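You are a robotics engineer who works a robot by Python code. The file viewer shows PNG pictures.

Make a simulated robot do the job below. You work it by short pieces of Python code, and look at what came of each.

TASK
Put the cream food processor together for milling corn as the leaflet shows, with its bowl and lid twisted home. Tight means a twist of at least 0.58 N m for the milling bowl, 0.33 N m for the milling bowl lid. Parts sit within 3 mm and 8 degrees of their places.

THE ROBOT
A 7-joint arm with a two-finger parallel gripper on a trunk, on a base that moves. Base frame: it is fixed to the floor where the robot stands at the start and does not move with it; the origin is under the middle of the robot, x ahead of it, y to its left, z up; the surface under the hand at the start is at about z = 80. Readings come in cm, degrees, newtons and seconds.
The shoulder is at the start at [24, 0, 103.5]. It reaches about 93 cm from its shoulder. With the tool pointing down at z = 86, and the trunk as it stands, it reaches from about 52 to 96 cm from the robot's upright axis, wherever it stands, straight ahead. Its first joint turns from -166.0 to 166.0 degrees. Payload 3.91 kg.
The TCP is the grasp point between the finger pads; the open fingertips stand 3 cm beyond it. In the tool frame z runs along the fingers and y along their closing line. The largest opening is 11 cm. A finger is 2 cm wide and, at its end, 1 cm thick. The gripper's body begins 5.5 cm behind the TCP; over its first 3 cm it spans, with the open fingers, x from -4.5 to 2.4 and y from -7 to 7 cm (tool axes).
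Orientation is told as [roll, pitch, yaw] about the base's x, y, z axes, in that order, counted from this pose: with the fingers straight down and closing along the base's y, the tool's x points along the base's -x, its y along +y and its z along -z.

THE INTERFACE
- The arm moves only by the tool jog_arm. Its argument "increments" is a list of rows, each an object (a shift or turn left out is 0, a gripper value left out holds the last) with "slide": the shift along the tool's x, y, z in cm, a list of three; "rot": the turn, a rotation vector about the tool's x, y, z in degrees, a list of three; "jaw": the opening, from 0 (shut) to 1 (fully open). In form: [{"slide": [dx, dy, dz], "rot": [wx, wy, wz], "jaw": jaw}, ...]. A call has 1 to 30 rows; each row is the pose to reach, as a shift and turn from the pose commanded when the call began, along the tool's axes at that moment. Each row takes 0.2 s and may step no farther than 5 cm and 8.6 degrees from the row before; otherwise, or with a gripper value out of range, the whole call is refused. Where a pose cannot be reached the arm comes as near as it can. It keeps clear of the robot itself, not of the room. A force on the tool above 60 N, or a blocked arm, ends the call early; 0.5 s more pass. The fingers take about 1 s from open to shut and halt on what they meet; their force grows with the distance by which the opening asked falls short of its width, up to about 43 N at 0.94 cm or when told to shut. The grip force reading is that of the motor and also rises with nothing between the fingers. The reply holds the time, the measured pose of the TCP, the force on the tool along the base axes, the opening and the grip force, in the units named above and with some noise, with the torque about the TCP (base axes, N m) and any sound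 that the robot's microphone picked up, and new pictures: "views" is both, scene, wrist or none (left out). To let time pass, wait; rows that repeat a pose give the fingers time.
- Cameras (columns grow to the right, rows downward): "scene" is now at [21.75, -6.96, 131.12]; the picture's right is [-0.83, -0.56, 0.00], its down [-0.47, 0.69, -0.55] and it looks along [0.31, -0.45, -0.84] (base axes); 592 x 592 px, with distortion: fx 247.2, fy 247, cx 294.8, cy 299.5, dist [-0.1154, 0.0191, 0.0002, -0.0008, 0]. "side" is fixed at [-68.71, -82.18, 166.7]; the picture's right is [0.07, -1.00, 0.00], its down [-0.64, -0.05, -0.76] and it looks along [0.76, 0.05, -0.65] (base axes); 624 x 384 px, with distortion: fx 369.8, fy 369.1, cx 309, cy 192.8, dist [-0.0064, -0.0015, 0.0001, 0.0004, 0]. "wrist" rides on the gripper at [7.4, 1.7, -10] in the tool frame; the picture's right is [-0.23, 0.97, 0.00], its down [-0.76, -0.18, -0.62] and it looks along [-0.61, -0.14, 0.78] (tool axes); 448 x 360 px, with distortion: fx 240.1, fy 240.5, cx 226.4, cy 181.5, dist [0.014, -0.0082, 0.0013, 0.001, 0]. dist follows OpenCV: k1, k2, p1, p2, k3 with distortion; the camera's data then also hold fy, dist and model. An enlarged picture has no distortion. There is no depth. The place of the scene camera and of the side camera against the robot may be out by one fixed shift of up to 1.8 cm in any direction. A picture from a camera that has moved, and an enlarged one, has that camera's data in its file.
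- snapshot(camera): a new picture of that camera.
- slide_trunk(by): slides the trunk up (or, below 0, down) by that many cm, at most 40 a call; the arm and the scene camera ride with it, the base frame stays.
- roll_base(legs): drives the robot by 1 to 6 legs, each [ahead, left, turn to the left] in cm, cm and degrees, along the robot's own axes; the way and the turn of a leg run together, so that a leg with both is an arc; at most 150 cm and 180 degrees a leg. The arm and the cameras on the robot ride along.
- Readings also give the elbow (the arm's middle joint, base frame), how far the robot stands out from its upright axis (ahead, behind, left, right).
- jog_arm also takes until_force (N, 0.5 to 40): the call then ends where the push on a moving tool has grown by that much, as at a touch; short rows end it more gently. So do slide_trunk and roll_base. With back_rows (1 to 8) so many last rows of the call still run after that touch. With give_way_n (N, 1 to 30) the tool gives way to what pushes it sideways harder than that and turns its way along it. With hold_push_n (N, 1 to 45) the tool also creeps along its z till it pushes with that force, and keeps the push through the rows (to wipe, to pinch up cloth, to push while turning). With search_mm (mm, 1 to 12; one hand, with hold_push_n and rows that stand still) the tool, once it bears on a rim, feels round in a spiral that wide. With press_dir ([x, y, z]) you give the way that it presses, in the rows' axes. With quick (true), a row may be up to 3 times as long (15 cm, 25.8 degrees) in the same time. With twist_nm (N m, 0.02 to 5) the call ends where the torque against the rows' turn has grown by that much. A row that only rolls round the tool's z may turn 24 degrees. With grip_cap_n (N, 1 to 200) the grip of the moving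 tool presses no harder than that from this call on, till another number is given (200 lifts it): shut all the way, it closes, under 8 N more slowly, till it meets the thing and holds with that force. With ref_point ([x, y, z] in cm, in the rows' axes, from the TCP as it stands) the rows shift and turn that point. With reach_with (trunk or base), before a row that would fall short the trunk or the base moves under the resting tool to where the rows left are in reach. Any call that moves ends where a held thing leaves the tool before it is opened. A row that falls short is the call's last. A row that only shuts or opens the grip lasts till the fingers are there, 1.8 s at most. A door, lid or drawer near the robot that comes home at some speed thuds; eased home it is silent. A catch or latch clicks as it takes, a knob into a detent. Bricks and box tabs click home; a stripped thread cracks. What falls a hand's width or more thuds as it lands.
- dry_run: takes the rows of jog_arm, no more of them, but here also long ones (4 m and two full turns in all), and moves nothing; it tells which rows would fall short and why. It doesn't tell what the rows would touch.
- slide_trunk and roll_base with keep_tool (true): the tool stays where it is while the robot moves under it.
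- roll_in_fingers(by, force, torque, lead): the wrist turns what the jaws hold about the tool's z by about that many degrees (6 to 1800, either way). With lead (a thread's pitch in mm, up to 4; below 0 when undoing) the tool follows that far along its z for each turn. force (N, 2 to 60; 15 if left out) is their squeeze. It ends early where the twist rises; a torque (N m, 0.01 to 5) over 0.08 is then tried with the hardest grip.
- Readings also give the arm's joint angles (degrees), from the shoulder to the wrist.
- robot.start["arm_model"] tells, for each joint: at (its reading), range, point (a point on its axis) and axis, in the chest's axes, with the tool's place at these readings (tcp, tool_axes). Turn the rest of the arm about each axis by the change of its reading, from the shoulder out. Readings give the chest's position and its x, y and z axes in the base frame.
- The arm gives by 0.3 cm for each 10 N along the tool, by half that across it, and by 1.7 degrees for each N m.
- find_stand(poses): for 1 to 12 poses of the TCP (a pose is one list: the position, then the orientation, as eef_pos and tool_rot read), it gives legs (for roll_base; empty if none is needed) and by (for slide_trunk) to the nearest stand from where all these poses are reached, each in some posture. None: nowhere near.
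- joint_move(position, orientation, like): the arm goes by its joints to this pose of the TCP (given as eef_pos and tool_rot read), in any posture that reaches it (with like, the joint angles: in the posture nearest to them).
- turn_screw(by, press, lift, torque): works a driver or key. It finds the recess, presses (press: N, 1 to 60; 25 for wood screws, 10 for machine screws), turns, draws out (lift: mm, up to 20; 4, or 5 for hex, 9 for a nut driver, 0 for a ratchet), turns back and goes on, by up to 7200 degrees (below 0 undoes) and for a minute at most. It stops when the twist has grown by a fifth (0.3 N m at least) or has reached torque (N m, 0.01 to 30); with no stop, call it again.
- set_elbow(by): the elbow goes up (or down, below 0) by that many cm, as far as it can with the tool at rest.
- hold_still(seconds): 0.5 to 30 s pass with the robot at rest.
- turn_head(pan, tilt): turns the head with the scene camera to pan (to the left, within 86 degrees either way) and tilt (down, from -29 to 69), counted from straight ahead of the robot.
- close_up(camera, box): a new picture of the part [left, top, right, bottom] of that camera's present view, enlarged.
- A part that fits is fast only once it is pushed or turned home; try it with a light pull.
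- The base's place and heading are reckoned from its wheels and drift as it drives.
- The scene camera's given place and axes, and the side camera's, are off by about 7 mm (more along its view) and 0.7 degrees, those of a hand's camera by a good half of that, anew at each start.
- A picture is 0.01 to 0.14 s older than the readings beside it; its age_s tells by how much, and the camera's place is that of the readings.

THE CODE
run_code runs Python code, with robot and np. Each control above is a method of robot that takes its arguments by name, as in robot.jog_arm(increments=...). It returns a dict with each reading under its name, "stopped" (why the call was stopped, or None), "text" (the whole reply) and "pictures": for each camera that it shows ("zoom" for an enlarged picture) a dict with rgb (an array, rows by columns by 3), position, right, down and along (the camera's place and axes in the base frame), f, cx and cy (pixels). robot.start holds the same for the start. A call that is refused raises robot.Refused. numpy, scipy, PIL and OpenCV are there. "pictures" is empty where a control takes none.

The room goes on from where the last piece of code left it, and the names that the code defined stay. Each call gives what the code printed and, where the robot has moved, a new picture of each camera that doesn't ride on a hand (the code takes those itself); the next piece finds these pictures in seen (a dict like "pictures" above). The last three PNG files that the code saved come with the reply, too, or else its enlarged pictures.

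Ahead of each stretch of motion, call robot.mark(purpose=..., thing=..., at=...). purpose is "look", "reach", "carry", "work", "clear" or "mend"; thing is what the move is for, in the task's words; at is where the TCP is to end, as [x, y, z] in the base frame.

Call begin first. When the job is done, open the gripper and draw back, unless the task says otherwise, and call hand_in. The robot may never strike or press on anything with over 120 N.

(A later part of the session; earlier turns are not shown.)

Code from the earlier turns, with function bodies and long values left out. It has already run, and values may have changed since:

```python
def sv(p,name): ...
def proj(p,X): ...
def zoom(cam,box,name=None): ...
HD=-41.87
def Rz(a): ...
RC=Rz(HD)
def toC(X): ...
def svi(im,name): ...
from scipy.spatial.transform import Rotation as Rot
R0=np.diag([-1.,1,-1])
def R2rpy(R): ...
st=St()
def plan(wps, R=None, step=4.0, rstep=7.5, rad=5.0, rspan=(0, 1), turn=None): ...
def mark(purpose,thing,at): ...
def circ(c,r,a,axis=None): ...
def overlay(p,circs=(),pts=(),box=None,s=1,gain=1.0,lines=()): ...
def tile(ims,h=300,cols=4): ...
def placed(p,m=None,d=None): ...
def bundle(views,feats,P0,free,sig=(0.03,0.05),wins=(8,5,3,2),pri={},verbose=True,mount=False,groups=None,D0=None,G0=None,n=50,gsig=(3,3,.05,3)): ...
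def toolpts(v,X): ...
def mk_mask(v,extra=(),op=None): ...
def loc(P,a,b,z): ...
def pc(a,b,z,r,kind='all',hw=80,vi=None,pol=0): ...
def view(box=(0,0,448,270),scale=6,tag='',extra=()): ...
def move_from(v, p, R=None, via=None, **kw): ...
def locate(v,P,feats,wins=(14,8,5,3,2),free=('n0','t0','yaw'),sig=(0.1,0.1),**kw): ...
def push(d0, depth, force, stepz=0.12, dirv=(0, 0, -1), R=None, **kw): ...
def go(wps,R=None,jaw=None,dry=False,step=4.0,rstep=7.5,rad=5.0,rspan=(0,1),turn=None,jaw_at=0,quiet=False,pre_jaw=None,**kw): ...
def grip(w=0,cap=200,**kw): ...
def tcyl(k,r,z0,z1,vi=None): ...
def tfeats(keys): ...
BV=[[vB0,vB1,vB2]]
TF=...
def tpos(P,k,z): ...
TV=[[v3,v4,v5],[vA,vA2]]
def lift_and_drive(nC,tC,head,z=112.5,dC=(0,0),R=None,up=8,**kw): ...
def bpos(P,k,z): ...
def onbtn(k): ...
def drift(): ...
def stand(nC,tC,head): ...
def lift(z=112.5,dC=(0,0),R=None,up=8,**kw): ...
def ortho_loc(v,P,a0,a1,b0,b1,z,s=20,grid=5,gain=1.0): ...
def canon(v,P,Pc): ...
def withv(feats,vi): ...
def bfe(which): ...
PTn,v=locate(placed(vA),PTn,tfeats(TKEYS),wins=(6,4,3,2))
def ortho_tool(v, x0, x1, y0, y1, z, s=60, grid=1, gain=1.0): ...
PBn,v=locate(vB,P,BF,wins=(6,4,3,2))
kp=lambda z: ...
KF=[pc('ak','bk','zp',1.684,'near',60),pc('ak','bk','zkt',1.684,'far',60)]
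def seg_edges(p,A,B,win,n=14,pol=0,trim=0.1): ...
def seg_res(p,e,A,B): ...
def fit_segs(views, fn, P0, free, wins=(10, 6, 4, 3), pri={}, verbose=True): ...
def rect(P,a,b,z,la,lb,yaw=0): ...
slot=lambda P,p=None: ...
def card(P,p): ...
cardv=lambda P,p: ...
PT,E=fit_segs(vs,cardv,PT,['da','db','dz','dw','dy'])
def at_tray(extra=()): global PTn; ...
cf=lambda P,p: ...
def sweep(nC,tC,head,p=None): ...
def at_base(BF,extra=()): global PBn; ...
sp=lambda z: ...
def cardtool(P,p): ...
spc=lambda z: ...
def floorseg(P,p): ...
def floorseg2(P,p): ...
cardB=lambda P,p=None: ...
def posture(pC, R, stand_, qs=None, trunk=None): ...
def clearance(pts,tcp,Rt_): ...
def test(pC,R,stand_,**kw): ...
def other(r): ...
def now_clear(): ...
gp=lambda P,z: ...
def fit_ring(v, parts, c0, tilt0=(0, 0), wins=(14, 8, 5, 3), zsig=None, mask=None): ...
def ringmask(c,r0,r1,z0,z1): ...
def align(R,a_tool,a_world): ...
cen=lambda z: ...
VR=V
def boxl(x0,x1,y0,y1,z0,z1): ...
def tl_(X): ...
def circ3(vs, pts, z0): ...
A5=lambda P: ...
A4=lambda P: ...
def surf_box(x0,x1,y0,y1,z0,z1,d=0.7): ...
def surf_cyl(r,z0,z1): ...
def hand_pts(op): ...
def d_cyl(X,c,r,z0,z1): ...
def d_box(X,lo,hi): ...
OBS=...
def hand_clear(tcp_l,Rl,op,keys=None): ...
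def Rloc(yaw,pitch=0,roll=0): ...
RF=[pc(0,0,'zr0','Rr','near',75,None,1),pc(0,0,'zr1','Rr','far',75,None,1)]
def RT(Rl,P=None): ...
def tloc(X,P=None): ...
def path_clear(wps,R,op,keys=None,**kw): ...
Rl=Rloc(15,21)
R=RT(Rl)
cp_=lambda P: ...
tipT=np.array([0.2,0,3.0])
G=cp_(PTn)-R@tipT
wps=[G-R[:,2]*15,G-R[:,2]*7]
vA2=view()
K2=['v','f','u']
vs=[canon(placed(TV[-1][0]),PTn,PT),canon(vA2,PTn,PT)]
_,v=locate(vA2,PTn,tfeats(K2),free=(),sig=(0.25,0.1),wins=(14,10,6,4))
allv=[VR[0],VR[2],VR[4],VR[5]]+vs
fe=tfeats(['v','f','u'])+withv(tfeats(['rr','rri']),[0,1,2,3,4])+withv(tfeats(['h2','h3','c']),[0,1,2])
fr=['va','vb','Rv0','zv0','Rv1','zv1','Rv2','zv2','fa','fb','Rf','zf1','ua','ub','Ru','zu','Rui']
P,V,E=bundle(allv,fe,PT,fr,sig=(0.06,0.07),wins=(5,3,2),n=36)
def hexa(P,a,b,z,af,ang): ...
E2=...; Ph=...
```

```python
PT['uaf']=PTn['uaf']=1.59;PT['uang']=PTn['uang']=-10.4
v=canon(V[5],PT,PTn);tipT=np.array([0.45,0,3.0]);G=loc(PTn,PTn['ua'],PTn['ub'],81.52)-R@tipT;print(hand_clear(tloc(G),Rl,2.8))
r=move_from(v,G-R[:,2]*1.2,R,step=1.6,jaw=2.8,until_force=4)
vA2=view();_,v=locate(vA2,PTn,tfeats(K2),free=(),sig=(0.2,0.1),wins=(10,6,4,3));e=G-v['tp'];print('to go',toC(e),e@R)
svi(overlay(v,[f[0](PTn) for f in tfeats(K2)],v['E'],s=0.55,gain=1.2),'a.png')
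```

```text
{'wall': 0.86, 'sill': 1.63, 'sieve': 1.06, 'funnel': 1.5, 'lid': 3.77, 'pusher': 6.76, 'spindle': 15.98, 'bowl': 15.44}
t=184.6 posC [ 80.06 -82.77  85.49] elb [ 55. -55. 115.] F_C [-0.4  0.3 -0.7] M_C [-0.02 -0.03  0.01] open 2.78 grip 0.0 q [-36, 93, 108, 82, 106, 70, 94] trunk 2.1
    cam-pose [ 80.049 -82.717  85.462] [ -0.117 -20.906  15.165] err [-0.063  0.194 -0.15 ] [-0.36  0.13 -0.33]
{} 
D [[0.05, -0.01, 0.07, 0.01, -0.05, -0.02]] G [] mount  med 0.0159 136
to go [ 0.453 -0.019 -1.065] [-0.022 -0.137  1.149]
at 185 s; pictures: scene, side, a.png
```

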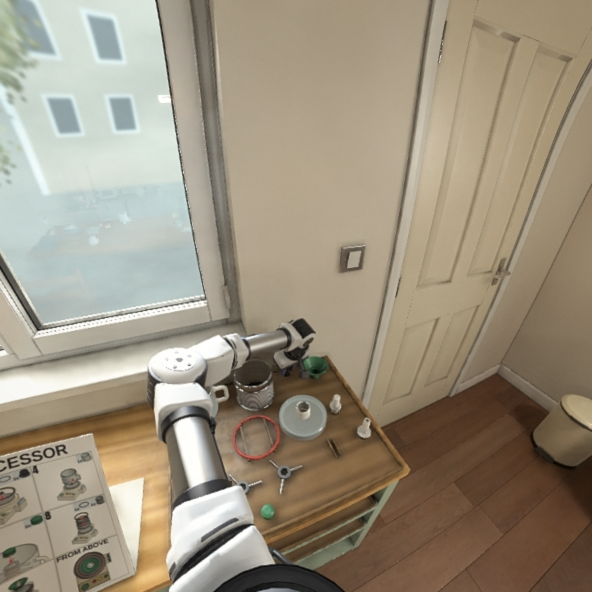

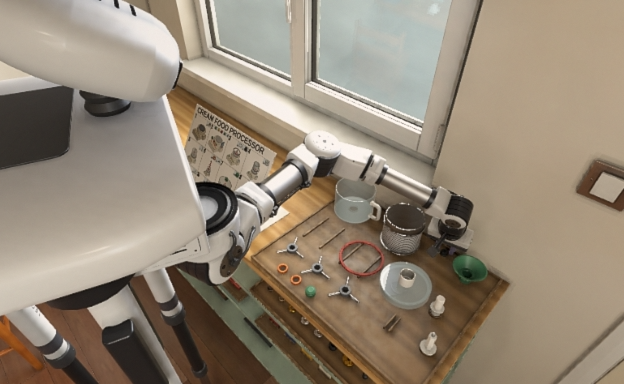

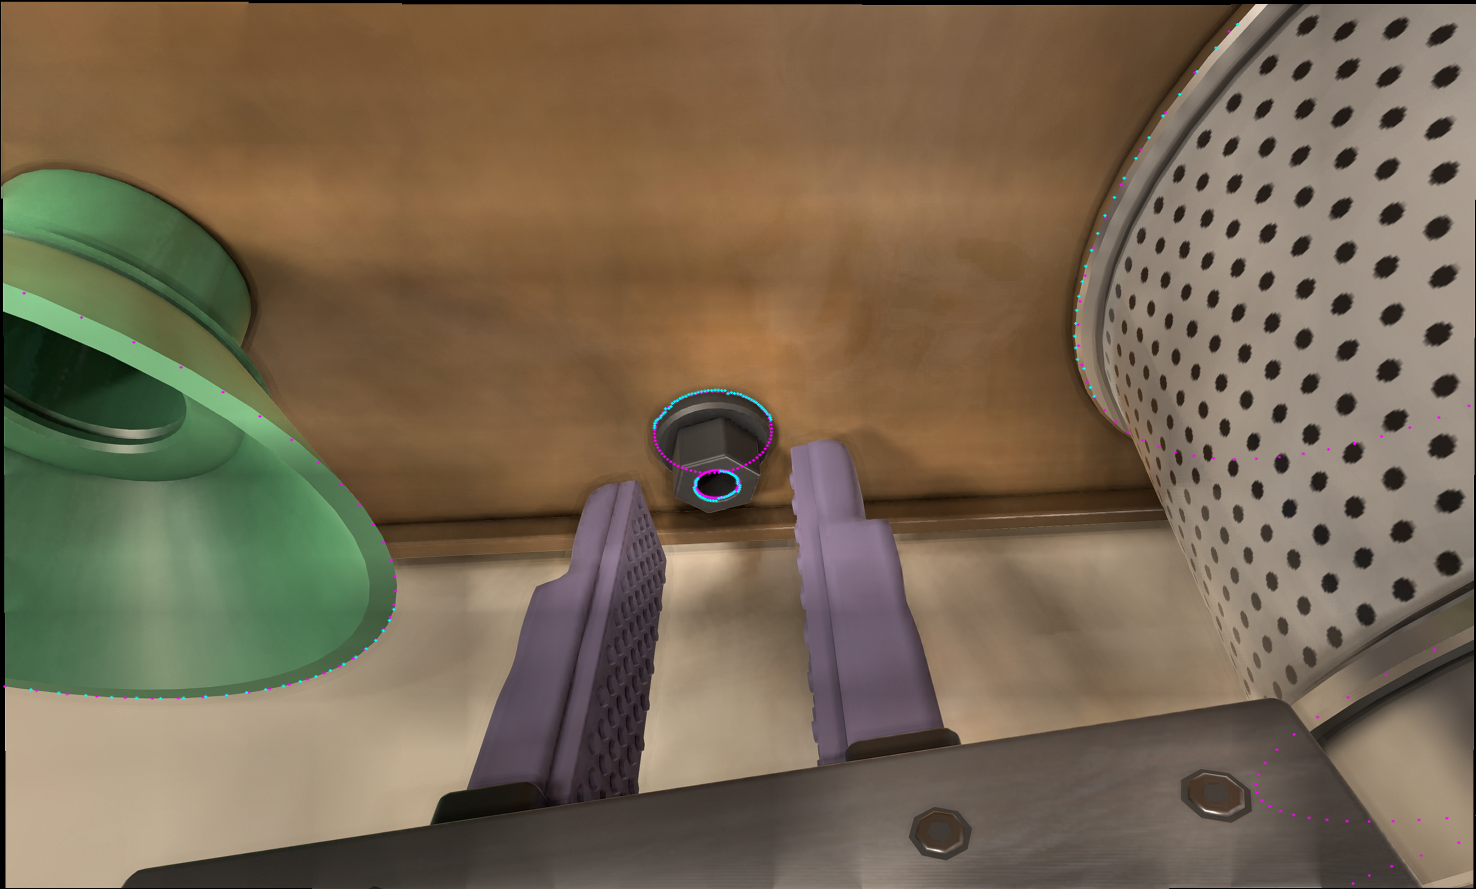

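```python
r=move_from(v,G,R,step=0.5,until_force=3)
r=grip(0,cap=200)
vg=view();_,v=locate(vg,PTn,tfeats(['v','f']),free=(),sig=(0.1,0.1),wins=(10,6,4,3))
foot=(loc(PTn,PTn['ua'],PTn['ub'],PTn['zf'])-v['tp'])@v['tR'];upT=np.array([0,0,1.])@v['tR'];print('foot',foot,'up',upT)
def cpl(P,p):
    # coupling in tool axes: foot centre x,y,z; pitch and roll of its axis; hex angle from the tool's forward
    A=Rot.from_euler('y',P['pit'],degrees=True).as_matrix()@Rot.from_euler('x',P['rol'],degrees=True).as_matrix()@R0
    return np.array([P['x'],P['y'],P['z']]),A
def cpl_segs(P,p,which=None):
    c,A=cpl(P,p);X=lambda r_,a,z:toolpts(p,c+A@np.array([r_*np.cos(np.radians(a)),r_*np.sin(np.radians(a)),z]))
    rh=1.59/np.sqrt(3);S_=[(X(rh,P['ang']+60*i,1.3),X(rh,P['ang']+60*i+60,1.3)) for i in range(6)]
    S_+=[(X(1.2,a,0),X(1.2,a+15,0)) for a in range(120,250,15)]
    S_+=[(X(rh,P['ang']+60*i,0.4),X(rh,P['ang']+60*i,1.3)) for i in range(6)]
    return S_ if which is None else [S_[i] for i in which]
Pc=dict(x=foot[0],y=0,z=foot[2],pit=21,rol=0,ang=-25.4);print(cpl(Pc,v)[1][:,2])
svi(overlay(v,lines=[np.array(s) for s in cpl_segs(Pc,v)],box=[1130,720,1480,1070],s=3,gain=2),'a.png')
```

```text
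t=185.8 posC [ 80.43 -82.95  84.51] elb [ 55. -56. 115.] F_C [-0.7  0.7  0. ] M_C [-0.01  0.02  0.02] open 2.78 grip 0.1 q [-35, 92, 109, 81, 107, 69, 94] trunk 2.1
    cam-pose [ 80.5   -82.797  84.476] [ -0.105 -20.93   15.16 ] err [-0.065  0.133 -0.071] [-0.41  0.19 -0.39]
t=186.8 posC [ 80.42 -82.95  84.51] elb [ 55. -56. 115.] F_C [-0.4 -0.4 -0.1] M_C [-0.01  0.01 -0.01] open 1.7 grip 42.5 q [-35, 92, 109, 81, 107, 69, 94] trunk 2.1
     {'mean force': [-0.15, -0.16, -0.14]}
    cam-pose [ 80.499 -82.797  84.476] [ -0.099 -20.927  15.153] err [-0.066  0.133 -0.072] [-0.41  0.19 -0.39]
{} 
D [[0.02, 0.06, 0.06, -0.04, 0.03, 0.08]] G [] mount  med 0.0038 46
foot [0.616 0.046 3.77 ] up [-0.357 -0.002 -0.934]
[-0.358  0.    -0.934]
at 187 s; pictures: scene, side, a.png
```

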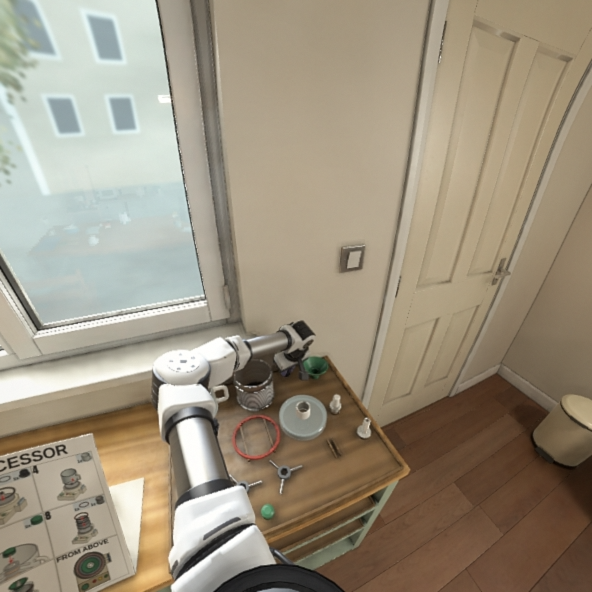

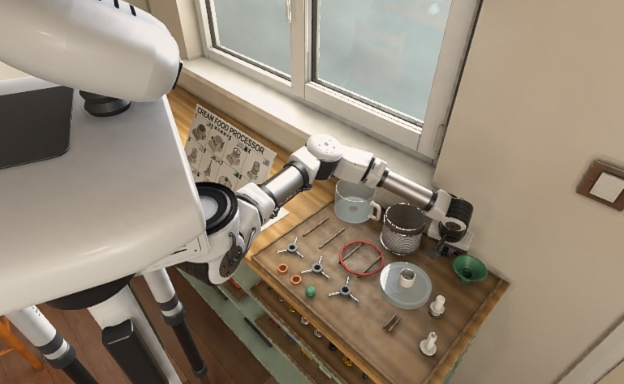

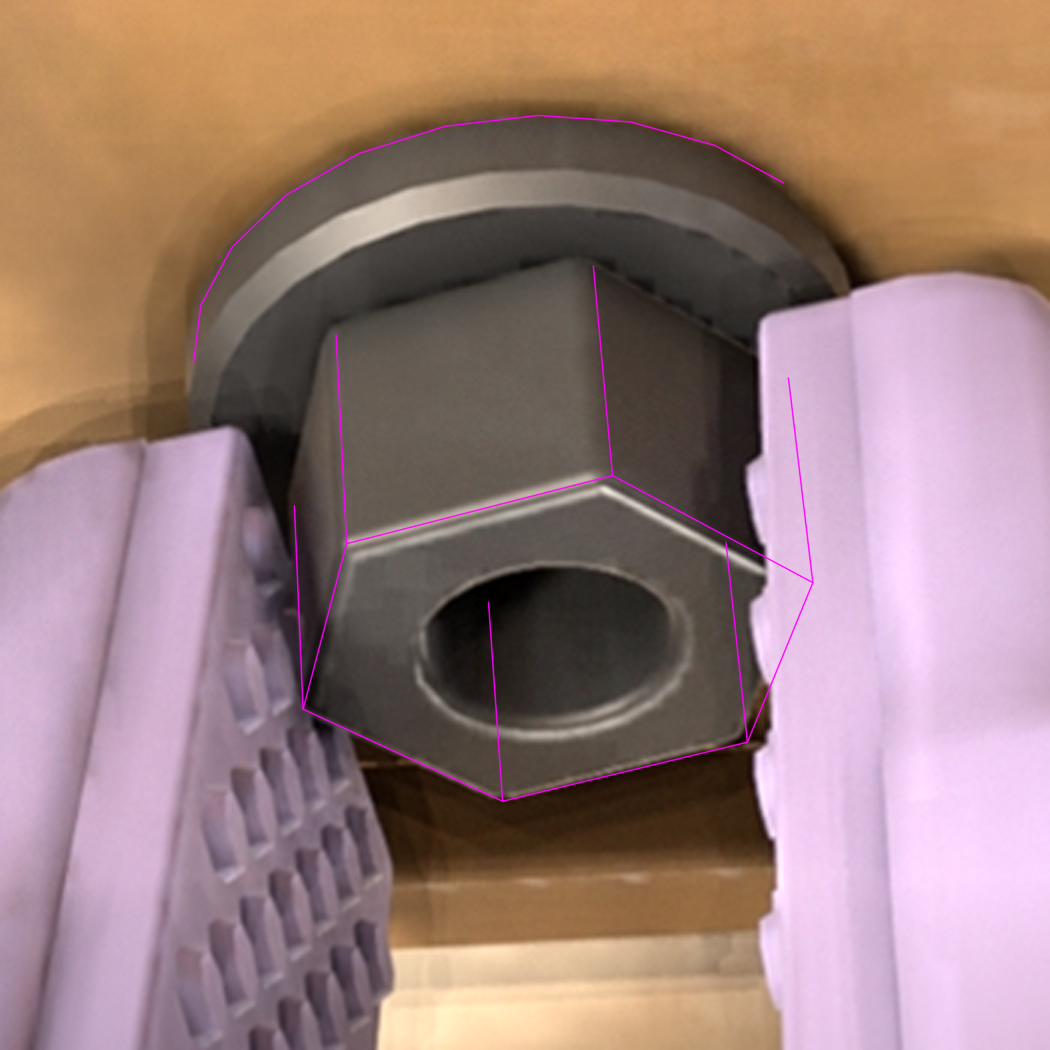

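```python
mark('carry','drive coupling',loc(PBn,0,-1.2,92.5))
p=st.cp.copy();top=loc(PTn,13,-7,111)
path_clear([p-R[:,2]*14,top],R,1.7)
r=go([p-R[:,2]*14,top],RT(Rloc(24,21)),step=3.2,rspan=(0.55,1))
sweep(-3,-1,-5)
r=stand(-3,-1,-5)
UX=[np.vstack([circ([0.5,0,z],1.35,np.arange(0,360,20)) for z in(2.2,4.2)])]
BF=bfe('s')+KF+RF
v=at_base(BF,UX);vB=BV[-1][0]
vv=dict(v);vv['mask']=None
Pc,E=fit_segs([vv],lambda P,p:cpl_segs(P,p,[0,5,3,7,8,9,10,11,12,13]),Pc,['x','y','pit','ang'],wins=(6,4,3),pri={'pit':(21,0.5)})
svi(tile([overlay(v,[f[0](PBn) for f in BF],v['E'],s=0.5),overlay(v,pts=[e for e in E[0] if len(e)],lines=[np.array(s) for s in cpl_segs(Pc,v)],box=[1130,720,1480,1070],s=3,gain=1.5)],700),'a.png')
```

```text
path clear {'wall': 0.97, 'sill': 1.86, 'sieve': 1.52, 'funnel': 1.77, 'lid': 3.99, 'pusher': 6.65, 'spindle': 15.77, 'bowl': 15.75}
t=189.5 posC [ 65.53 -78.05 110.77] elb [ 48. -46. 129.] F_C [-0.1 -1.3 -0.2] M_C [-0.02 -0.03 -0.01] open 1.7 grip 43.5 q [-54, 112, 81, 112, 87, 94, 78] trunk 2.1
    cam-pose [ 65.758 -77.924 110.829] [ -0.329 -20.91   24.004] err [ 0.065  0.345 -0.171] [-0.26  0.18 -0.27]
swing: max n 77.7, nearest to leaflet top 13.3, end [55.4 43. ]
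peak n 4.8
t=194.4 posC [ 53.14  43.95 110.75] elb [ 17.  48. 128.] F_C [-0.1 -1.1  0.4] M_C [-0.   -0.01  0.04] open 1.7 grip 42.8 q [-54, 112, 81, 112, 87, 94, 78] trunk 2.1
    cam-pose [ 53.104  44.065 110.726] [ -0.332 -20.84   80.205] err [-0.251  0.246 -0.171] [-0.3  -0.12 -0.27]
baseC [-4.452 -0.082] -5.1
coarse [ 2.93 -0.6   0.8   0.  ]
{'n0': 51.211, 't0': 48.898, 'yaw': 0.773} 
D [[0.0, 0.0, -0.11, -0.05, 0.05, -0.0]] G [] mount  med 0.0071 180
{'x': 0.647, 'y': -0.016, 'pit': 22.961, 'ang': -25.547} med px 0.28 144
at 194 s; pictures: scene, side, a.png
```

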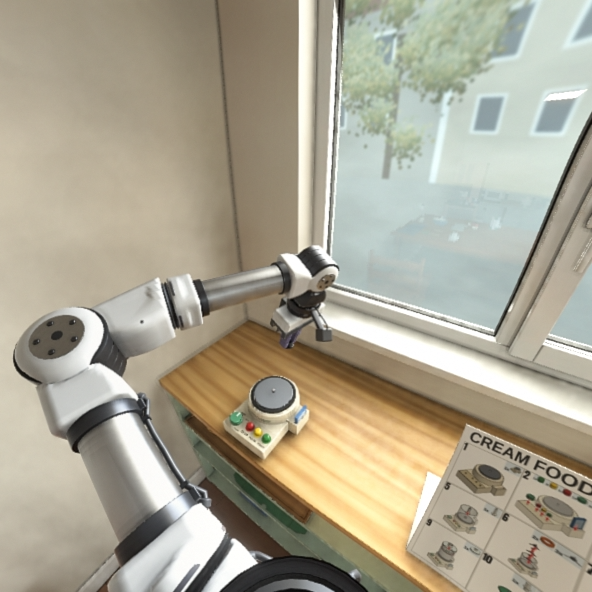

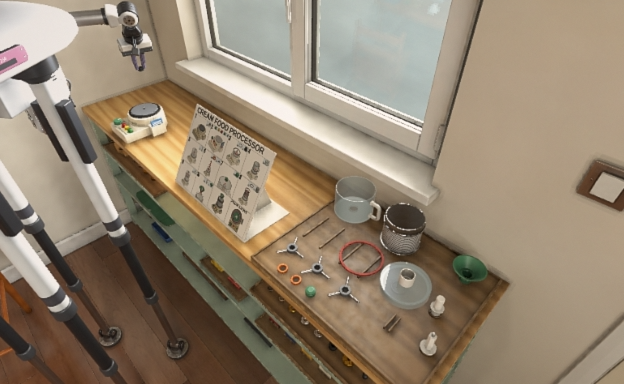

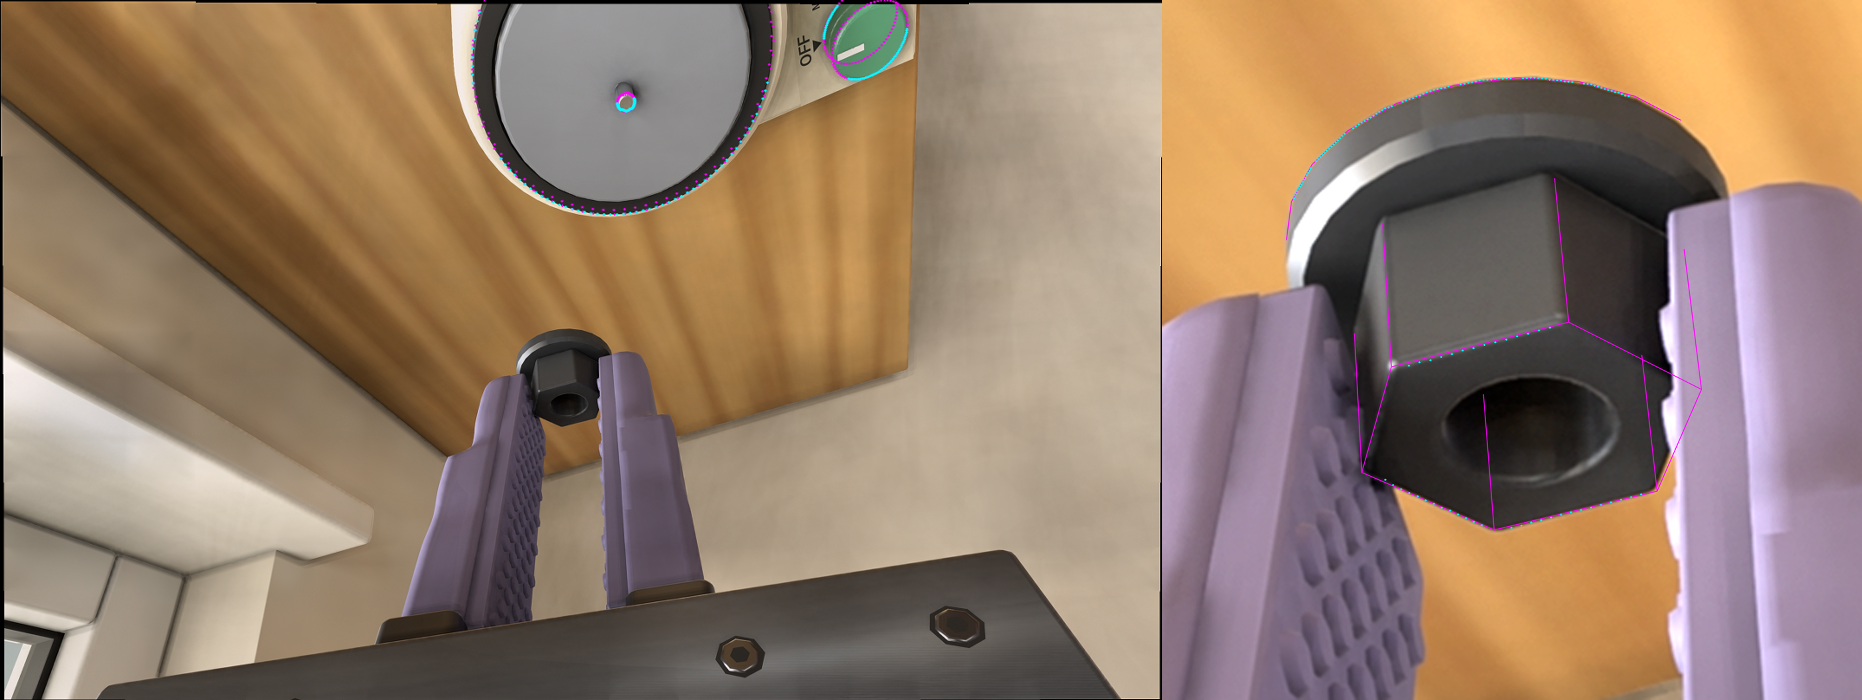

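```python
vv=dict(vg);vv['mask']=None
Pc0,E=fit_segs([vv],lambda P,p:cpl_segs(P,p,[0,5,3,7,8,9,10,11,12,13]),Pc,['x','y','pit','ang'],wins=(6,4,3),pri={'pit':(21,0.5)})
pit=21+Pc['pit']-Pc0['pit'];print('pitch',pit)
held=np.array([0.62+Pc['x']-Pc0['x'],-0.01,3.77])
R=RT(Rloc(85.5,pit),PBn);cen=lambda z:loc(PBn,0,0,z)
r=move_from(v,cen(91.2)-R@held,R,via=[cen(97)-R@held],step=3.2)
vB=view(extra=UX);BV[-1].append(vB)
PF2=[pc(0,0,'zpl','rp','far',100,None,-1),pc(0,0,'zsh','rsh','far',100)]+RF
_,v=locate(vB,PBn,PF2,free=(),sig=(0.25,0.1),wins=(14,10,6,4,3,2),n=80)
print('foot',toC(v['tp']+v['tR']@held),toC(cen(91.2)))
svi(overlay(v,[f[0](PBn) for f in PF2]+[(cen(88.85),0.39)],v['E'],s=0.55),'a.png')
```

```text
{'x': 0.616, 'y': -0.019, 'pit': 20.241, 'ang': -24.441} med px 0.37 144
pitch 23.72008080876352
t=196.8 posC [51.17 47.84 94.93] elb [ 17.  50. 122.] F_C [-0.1 -0.5 -0.1] M_C [ 0.01 -0.    0.01] open 1.7 grip 43.3 q [-55, 102, 99, 116, 105, 84, 67] trunk 2.1
    cam-pose [51.268 48.024 95.023] [ -0.251 -23.956  86.483] err [-0.109  0.245 -0.161] [-0.33 -0.43 -0.18]
{} 
D [[-0.12, -0.16, -0.08, -0.03, 0.12, -0.0]] G [] mount  med 0.0096 158
foot [51.325 48.682 91.19 ] [51.211 48.898 91.2  ]
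at 197 s; pictures: scene, side, a.png
```

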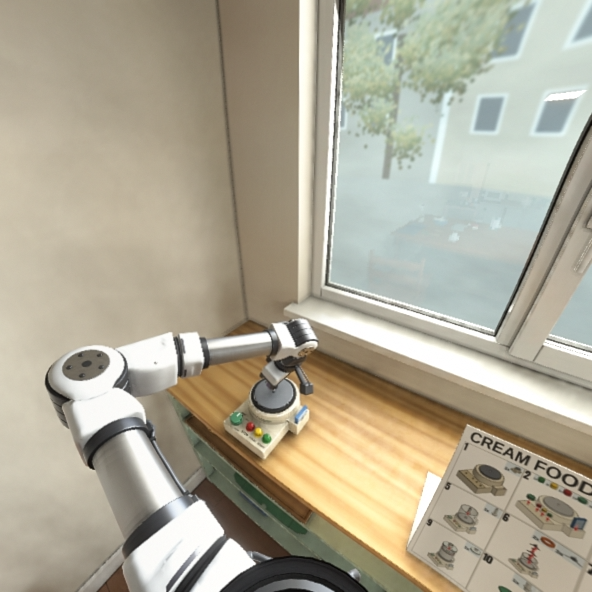

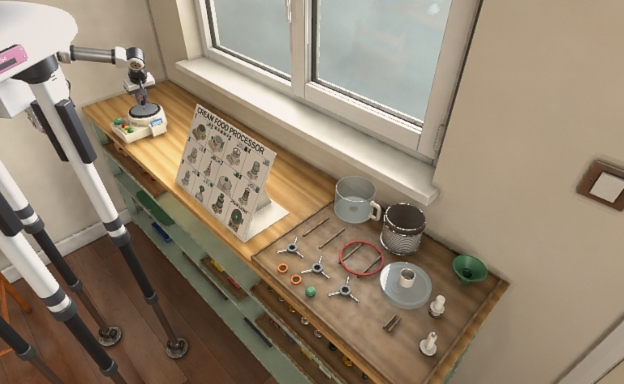

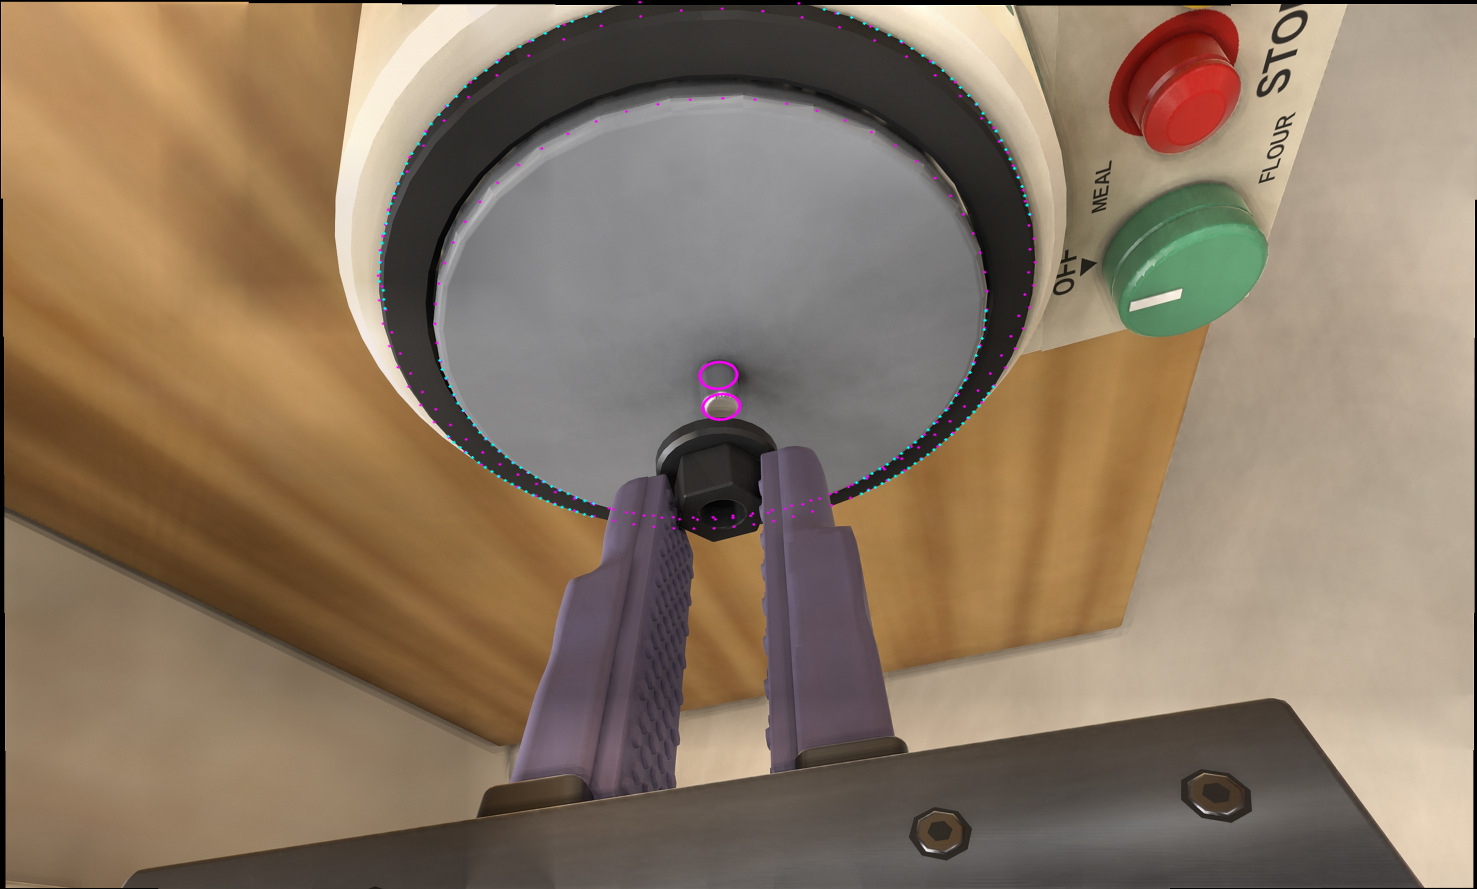

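```python
R=RT(Rloc(85.3,22.3),PBn);held=np.array([0.635,-0.01,3.77])
r=move_from(v,cen(90.15)-R@held,R,step=0.6)
vB=view(extra=UX);_,v=locate(vB,PBn,PF2,free=(),sig=(0.25,0.1),wins=(14,10,6,4,3,2),n=80)
e=cen(90.0)-v['tR']@held-v['tp'];print('to go',toC(e))
svi(overlay(v,[f[0](PBn) for f in PF2]+[(cen(88.85),0.39)],v['E'],box=[1000,500,1650,1100],s=1.5),'b.png')
if np.linalg.norm(e[:2])<0.25:
    mark('work','drive coupling',cen(88.85)-R@held)
    r=push(e,2.0,16,stepz=0.13)
    vB=view(extra=UX);_,v=locate(vB,PBn,PF2,free=(),sig=(0.25,0.1),wins=(14,10,6,4,3,2),n=80);print('foot',toC(v['tp']+v['tR']@held),toC(cen(88.85)))
    svi(overlay(v,[(cen(88.85),1.2)],box=[1100,650,1550,1100],s=2,gain=1.3),'a.png')
```

```text
t=197.8 posC [51.1  48.27 93.85] elb [ 16.  50. 121.] F_C [ 0.   0.  -0.1] M_C [-0.01  0.03  0.01] open 1.7 grip 42.6 q [-55, 102, 100, 115, 105, 83, 69] trunk 2.1
    cam-pose [51.11  48.321 94.031] [  0.281 -22.636  85.812] err [-0.164  0.239 -0.13 ] [ 0.05 -0.37 -0.32]
{} 
D [[-0.09, -0.19, -0.06, -0.05, 0.11, -0.0]] G [] mount  med 0.0085 165
to go [-0.002 -0.058 -0.177]
t=201.8 posC [51.15 48.16 92.59] elb [ 17.  50. 120.] F_C [-4.3 -0.1  2.2] M_C [-0.05  0.08  0.  ] open 1.7 grip 43.2 q [-54, 100, 101, 115, 106, 84, 69] trunk 2.4
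   STOP: stopped in row 17: the force on the tool changed by as much as was asked; the commanded pose now lies on the row's line, as far along as the tool got {'heard': 'snap'}
    cam-pose [51.163 48.115 92.738] [  0.63  -22.456  85.935] err [0. 0. 0.] [0. 0. 0.]
{} 
D [[-0.07, -0.09, -0.06, -0.08, 0.2, -0.0]] G [] mount  med 0.0089 167
foot [51.192 48.859 88.891] [51.211 48.898 88.85 ]
at 202 s; pictures: scene, side, b.png, a.png
```

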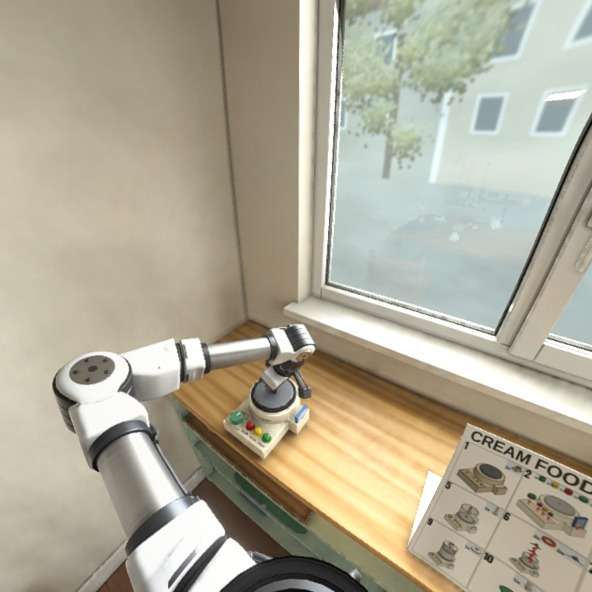

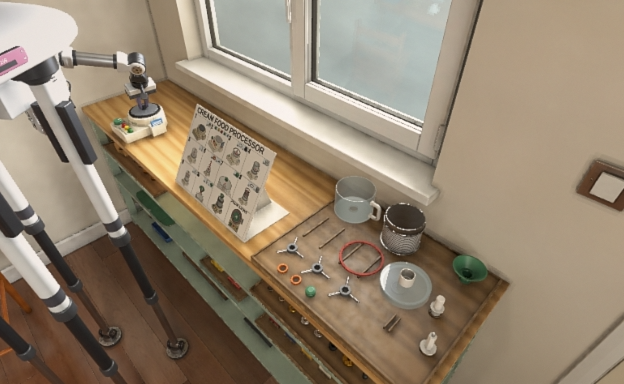

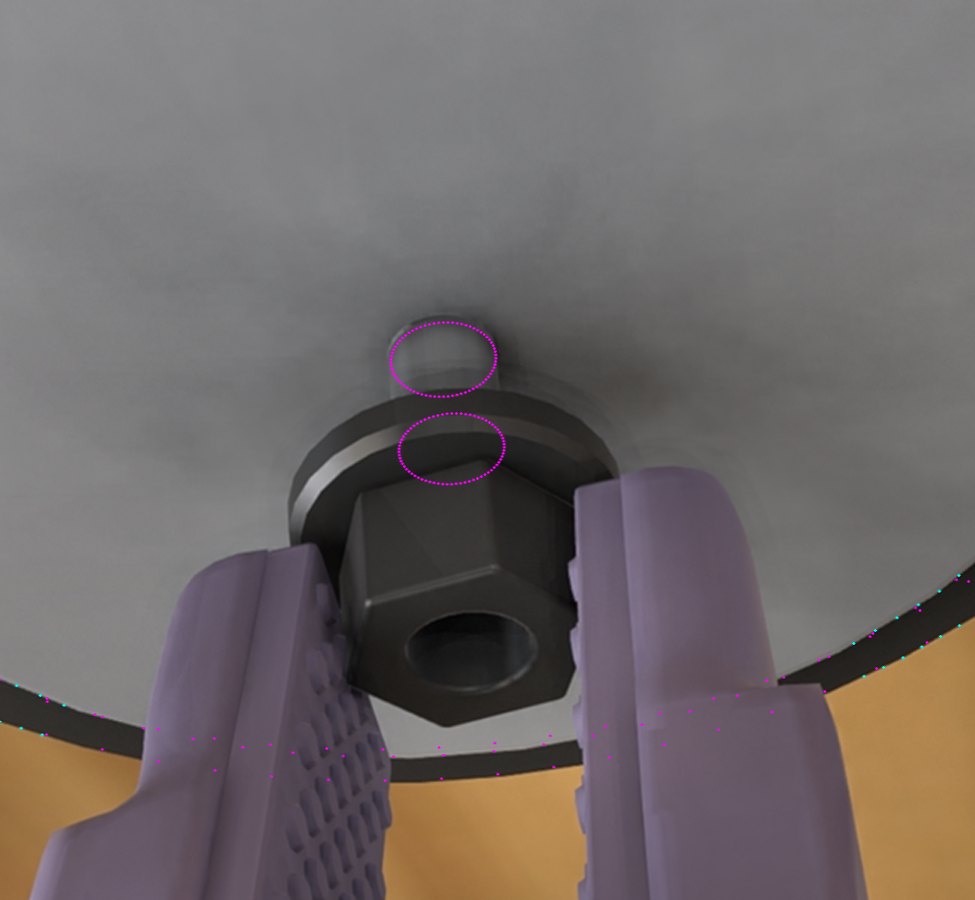

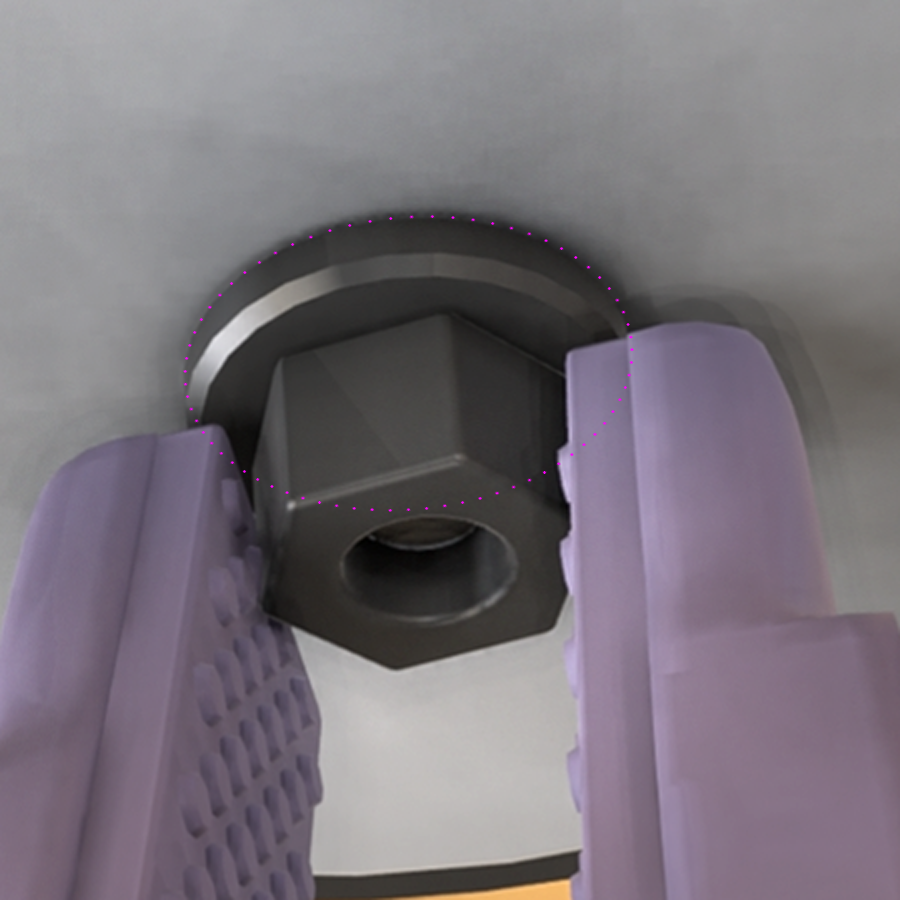

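```python
import inspect
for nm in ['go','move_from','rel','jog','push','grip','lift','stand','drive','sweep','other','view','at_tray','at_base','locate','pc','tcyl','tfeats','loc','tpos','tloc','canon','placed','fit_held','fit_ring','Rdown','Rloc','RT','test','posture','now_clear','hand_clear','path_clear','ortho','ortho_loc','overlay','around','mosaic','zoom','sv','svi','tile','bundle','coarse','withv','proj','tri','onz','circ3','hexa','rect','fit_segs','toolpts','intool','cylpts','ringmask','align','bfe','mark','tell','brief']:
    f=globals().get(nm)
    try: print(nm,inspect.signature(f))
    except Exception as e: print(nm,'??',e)
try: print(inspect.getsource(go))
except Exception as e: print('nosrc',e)
print({k:(v if k!='r' else None) for k,v in st.items()})
print(TF)
print(OBS)
```

```text
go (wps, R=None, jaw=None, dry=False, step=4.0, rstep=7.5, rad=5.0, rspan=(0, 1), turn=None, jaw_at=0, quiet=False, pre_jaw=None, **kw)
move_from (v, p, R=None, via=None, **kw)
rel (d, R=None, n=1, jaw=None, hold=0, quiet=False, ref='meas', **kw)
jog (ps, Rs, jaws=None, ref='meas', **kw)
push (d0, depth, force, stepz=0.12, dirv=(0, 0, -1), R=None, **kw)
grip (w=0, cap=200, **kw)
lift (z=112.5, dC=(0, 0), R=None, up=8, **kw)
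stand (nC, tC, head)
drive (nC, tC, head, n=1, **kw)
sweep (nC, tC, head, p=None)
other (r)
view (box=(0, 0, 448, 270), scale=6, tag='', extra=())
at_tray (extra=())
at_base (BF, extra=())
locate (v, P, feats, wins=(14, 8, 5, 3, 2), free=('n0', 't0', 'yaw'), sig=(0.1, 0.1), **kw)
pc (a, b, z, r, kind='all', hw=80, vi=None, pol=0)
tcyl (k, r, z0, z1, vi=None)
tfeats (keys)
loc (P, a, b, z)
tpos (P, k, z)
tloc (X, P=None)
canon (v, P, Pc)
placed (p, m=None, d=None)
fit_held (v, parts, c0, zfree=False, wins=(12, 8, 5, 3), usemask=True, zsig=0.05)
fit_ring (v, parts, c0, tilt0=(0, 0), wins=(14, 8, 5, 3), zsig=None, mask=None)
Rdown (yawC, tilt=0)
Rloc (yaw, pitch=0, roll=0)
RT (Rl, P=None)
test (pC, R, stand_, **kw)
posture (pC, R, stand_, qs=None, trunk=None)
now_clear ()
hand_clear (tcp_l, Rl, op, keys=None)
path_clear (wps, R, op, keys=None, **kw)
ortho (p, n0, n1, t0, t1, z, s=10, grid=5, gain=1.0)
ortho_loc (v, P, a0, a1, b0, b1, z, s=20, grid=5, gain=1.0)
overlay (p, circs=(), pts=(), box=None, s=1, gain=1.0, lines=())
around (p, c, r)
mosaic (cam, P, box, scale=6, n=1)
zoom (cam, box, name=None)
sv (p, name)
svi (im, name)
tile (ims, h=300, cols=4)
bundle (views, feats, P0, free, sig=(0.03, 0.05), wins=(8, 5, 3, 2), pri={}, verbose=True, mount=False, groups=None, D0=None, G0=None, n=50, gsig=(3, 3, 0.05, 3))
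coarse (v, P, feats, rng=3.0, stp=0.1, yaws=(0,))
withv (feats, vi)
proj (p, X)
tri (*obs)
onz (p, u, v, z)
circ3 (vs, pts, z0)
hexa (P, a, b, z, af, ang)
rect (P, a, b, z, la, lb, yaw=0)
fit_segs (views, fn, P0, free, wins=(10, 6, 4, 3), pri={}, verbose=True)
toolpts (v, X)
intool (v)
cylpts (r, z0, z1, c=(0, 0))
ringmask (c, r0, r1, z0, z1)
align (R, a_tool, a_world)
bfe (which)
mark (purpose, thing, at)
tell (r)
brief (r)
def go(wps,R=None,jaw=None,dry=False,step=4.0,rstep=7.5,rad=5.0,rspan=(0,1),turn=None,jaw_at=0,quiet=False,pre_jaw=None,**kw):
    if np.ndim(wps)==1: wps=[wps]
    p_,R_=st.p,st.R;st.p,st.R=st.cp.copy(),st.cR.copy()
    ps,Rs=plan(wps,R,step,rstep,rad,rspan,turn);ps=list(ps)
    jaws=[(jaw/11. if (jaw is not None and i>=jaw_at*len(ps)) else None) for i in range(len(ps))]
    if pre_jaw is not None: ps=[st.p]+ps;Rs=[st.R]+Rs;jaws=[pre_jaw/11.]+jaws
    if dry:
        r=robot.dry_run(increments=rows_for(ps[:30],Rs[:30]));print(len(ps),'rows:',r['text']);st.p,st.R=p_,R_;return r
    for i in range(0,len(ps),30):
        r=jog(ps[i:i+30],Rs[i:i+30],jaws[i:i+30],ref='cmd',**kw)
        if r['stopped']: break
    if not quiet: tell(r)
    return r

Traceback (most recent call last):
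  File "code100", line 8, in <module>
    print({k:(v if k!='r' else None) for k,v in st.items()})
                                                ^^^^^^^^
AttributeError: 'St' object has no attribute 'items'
at 202 s; pictures: none, as the robot has not moved
```

```python
sc=robot.snapshot(camera='scene')['pictures']['scene'];sd=robot.snapshot(camera='side')['pictures']['side'];w=robot.snapshot(camera='wrist')['pictures']['wrist']
c=loc(PBn,0,0,88)
u=proj(sc,c);print(u)
z1=zoom('scene',[u[0]-70,u[1]-70,u[0]+70,u[1]+70])
svi(tile([sc['rgb'],z1['rgb'],w['rgb'],sd['rgb']],h=560,cols=2),'a')
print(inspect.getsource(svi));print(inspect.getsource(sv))
print(st.q,st.open,toC(st.p),R2rpy(st.R)-[0,0,HD])
```

```text
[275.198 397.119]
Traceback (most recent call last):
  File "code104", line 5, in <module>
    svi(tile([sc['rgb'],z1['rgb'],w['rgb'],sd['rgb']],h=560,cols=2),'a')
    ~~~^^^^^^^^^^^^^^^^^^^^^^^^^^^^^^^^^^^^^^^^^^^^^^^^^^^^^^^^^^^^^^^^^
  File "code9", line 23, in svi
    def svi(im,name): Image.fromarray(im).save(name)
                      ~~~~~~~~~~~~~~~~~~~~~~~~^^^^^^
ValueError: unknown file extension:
at 202 s; pictures: 3715_zoom.png
```

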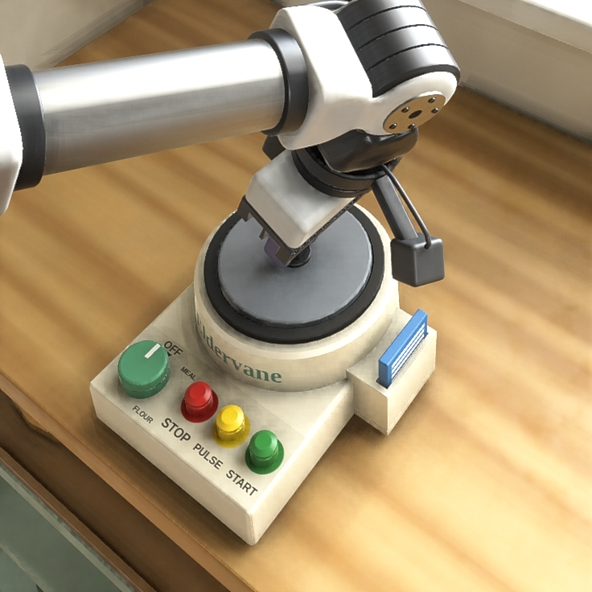

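```python
svi(tile([sc['rgb'],w['rgb'],sd['rgb']],h=560,cols=2),'a.png')
print(st.q,st.open,toC(st.p),R2rpy(st.R)-[0,0,HD])
import os,glob;print(os.getcwd(),sorted(glob.glob('*.png'))[-30:])
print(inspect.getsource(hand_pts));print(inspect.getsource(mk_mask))
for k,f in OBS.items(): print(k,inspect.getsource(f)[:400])
```

```text
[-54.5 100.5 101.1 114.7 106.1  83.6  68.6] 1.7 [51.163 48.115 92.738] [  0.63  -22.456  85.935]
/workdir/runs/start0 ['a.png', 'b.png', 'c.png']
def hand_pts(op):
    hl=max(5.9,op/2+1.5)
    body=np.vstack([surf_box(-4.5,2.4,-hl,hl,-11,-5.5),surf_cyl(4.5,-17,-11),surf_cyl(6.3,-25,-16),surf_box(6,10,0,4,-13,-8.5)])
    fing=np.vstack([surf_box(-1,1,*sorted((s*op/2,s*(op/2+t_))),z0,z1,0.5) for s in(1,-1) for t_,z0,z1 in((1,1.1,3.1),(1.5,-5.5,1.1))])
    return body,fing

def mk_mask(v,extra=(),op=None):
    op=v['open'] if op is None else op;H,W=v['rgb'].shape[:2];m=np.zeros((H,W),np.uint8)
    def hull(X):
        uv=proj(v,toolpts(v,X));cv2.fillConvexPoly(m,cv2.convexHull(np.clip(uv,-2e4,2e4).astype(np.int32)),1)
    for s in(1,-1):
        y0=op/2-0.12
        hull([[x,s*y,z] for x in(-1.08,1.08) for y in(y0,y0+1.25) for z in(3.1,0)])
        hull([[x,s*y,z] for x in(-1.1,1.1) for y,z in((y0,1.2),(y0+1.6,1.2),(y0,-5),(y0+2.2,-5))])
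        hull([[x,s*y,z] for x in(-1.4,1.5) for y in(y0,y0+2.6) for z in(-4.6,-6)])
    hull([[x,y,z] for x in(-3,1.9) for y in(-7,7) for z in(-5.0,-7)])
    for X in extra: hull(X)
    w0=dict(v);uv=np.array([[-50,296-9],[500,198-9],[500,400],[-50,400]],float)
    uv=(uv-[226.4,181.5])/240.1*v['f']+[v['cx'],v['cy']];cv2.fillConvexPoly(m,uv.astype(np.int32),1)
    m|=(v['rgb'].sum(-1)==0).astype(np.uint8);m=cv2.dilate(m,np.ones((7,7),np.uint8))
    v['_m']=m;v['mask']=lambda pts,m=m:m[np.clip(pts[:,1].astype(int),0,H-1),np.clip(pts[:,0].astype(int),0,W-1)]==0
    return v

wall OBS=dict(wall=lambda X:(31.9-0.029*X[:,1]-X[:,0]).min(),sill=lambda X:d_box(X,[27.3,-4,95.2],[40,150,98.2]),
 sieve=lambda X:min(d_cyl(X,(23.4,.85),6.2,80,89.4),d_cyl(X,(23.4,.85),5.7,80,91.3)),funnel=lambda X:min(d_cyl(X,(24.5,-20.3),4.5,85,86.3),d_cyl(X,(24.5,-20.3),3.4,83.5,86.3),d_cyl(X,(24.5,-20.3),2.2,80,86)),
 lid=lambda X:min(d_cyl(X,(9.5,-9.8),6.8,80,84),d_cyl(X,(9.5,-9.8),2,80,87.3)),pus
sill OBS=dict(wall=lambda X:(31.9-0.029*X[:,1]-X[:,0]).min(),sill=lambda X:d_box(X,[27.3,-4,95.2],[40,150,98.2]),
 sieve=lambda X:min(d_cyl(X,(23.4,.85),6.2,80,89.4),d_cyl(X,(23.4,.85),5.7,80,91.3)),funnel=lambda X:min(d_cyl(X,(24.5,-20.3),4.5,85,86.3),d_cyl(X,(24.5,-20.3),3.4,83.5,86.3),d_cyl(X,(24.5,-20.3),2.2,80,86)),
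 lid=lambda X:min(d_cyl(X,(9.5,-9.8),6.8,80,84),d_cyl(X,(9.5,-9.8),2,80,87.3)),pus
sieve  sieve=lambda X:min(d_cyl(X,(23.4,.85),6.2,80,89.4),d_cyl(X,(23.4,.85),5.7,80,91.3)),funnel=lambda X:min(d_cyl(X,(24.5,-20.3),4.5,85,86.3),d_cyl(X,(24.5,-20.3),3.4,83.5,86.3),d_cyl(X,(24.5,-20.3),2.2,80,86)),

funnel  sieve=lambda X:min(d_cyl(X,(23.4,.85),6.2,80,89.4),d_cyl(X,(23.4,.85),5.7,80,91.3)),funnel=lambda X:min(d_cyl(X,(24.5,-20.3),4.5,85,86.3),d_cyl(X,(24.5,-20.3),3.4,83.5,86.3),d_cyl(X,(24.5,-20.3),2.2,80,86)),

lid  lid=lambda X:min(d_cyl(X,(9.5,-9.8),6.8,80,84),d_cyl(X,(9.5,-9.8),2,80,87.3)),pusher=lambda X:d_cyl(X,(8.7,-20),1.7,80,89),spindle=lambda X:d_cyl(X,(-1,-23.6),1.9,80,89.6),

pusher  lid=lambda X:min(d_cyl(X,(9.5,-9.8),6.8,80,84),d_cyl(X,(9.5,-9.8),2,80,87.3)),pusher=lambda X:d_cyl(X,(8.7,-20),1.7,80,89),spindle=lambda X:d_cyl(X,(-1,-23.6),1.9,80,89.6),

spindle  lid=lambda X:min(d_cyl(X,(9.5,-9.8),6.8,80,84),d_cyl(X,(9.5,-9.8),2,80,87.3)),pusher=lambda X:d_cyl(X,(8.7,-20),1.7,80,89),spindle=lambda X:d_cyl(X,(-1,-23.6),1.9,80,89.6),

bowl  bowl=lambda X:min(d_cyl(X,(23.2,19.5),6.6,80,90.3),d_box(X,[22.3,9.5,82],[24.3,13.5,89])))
at 202 s; pictures: a.png
```

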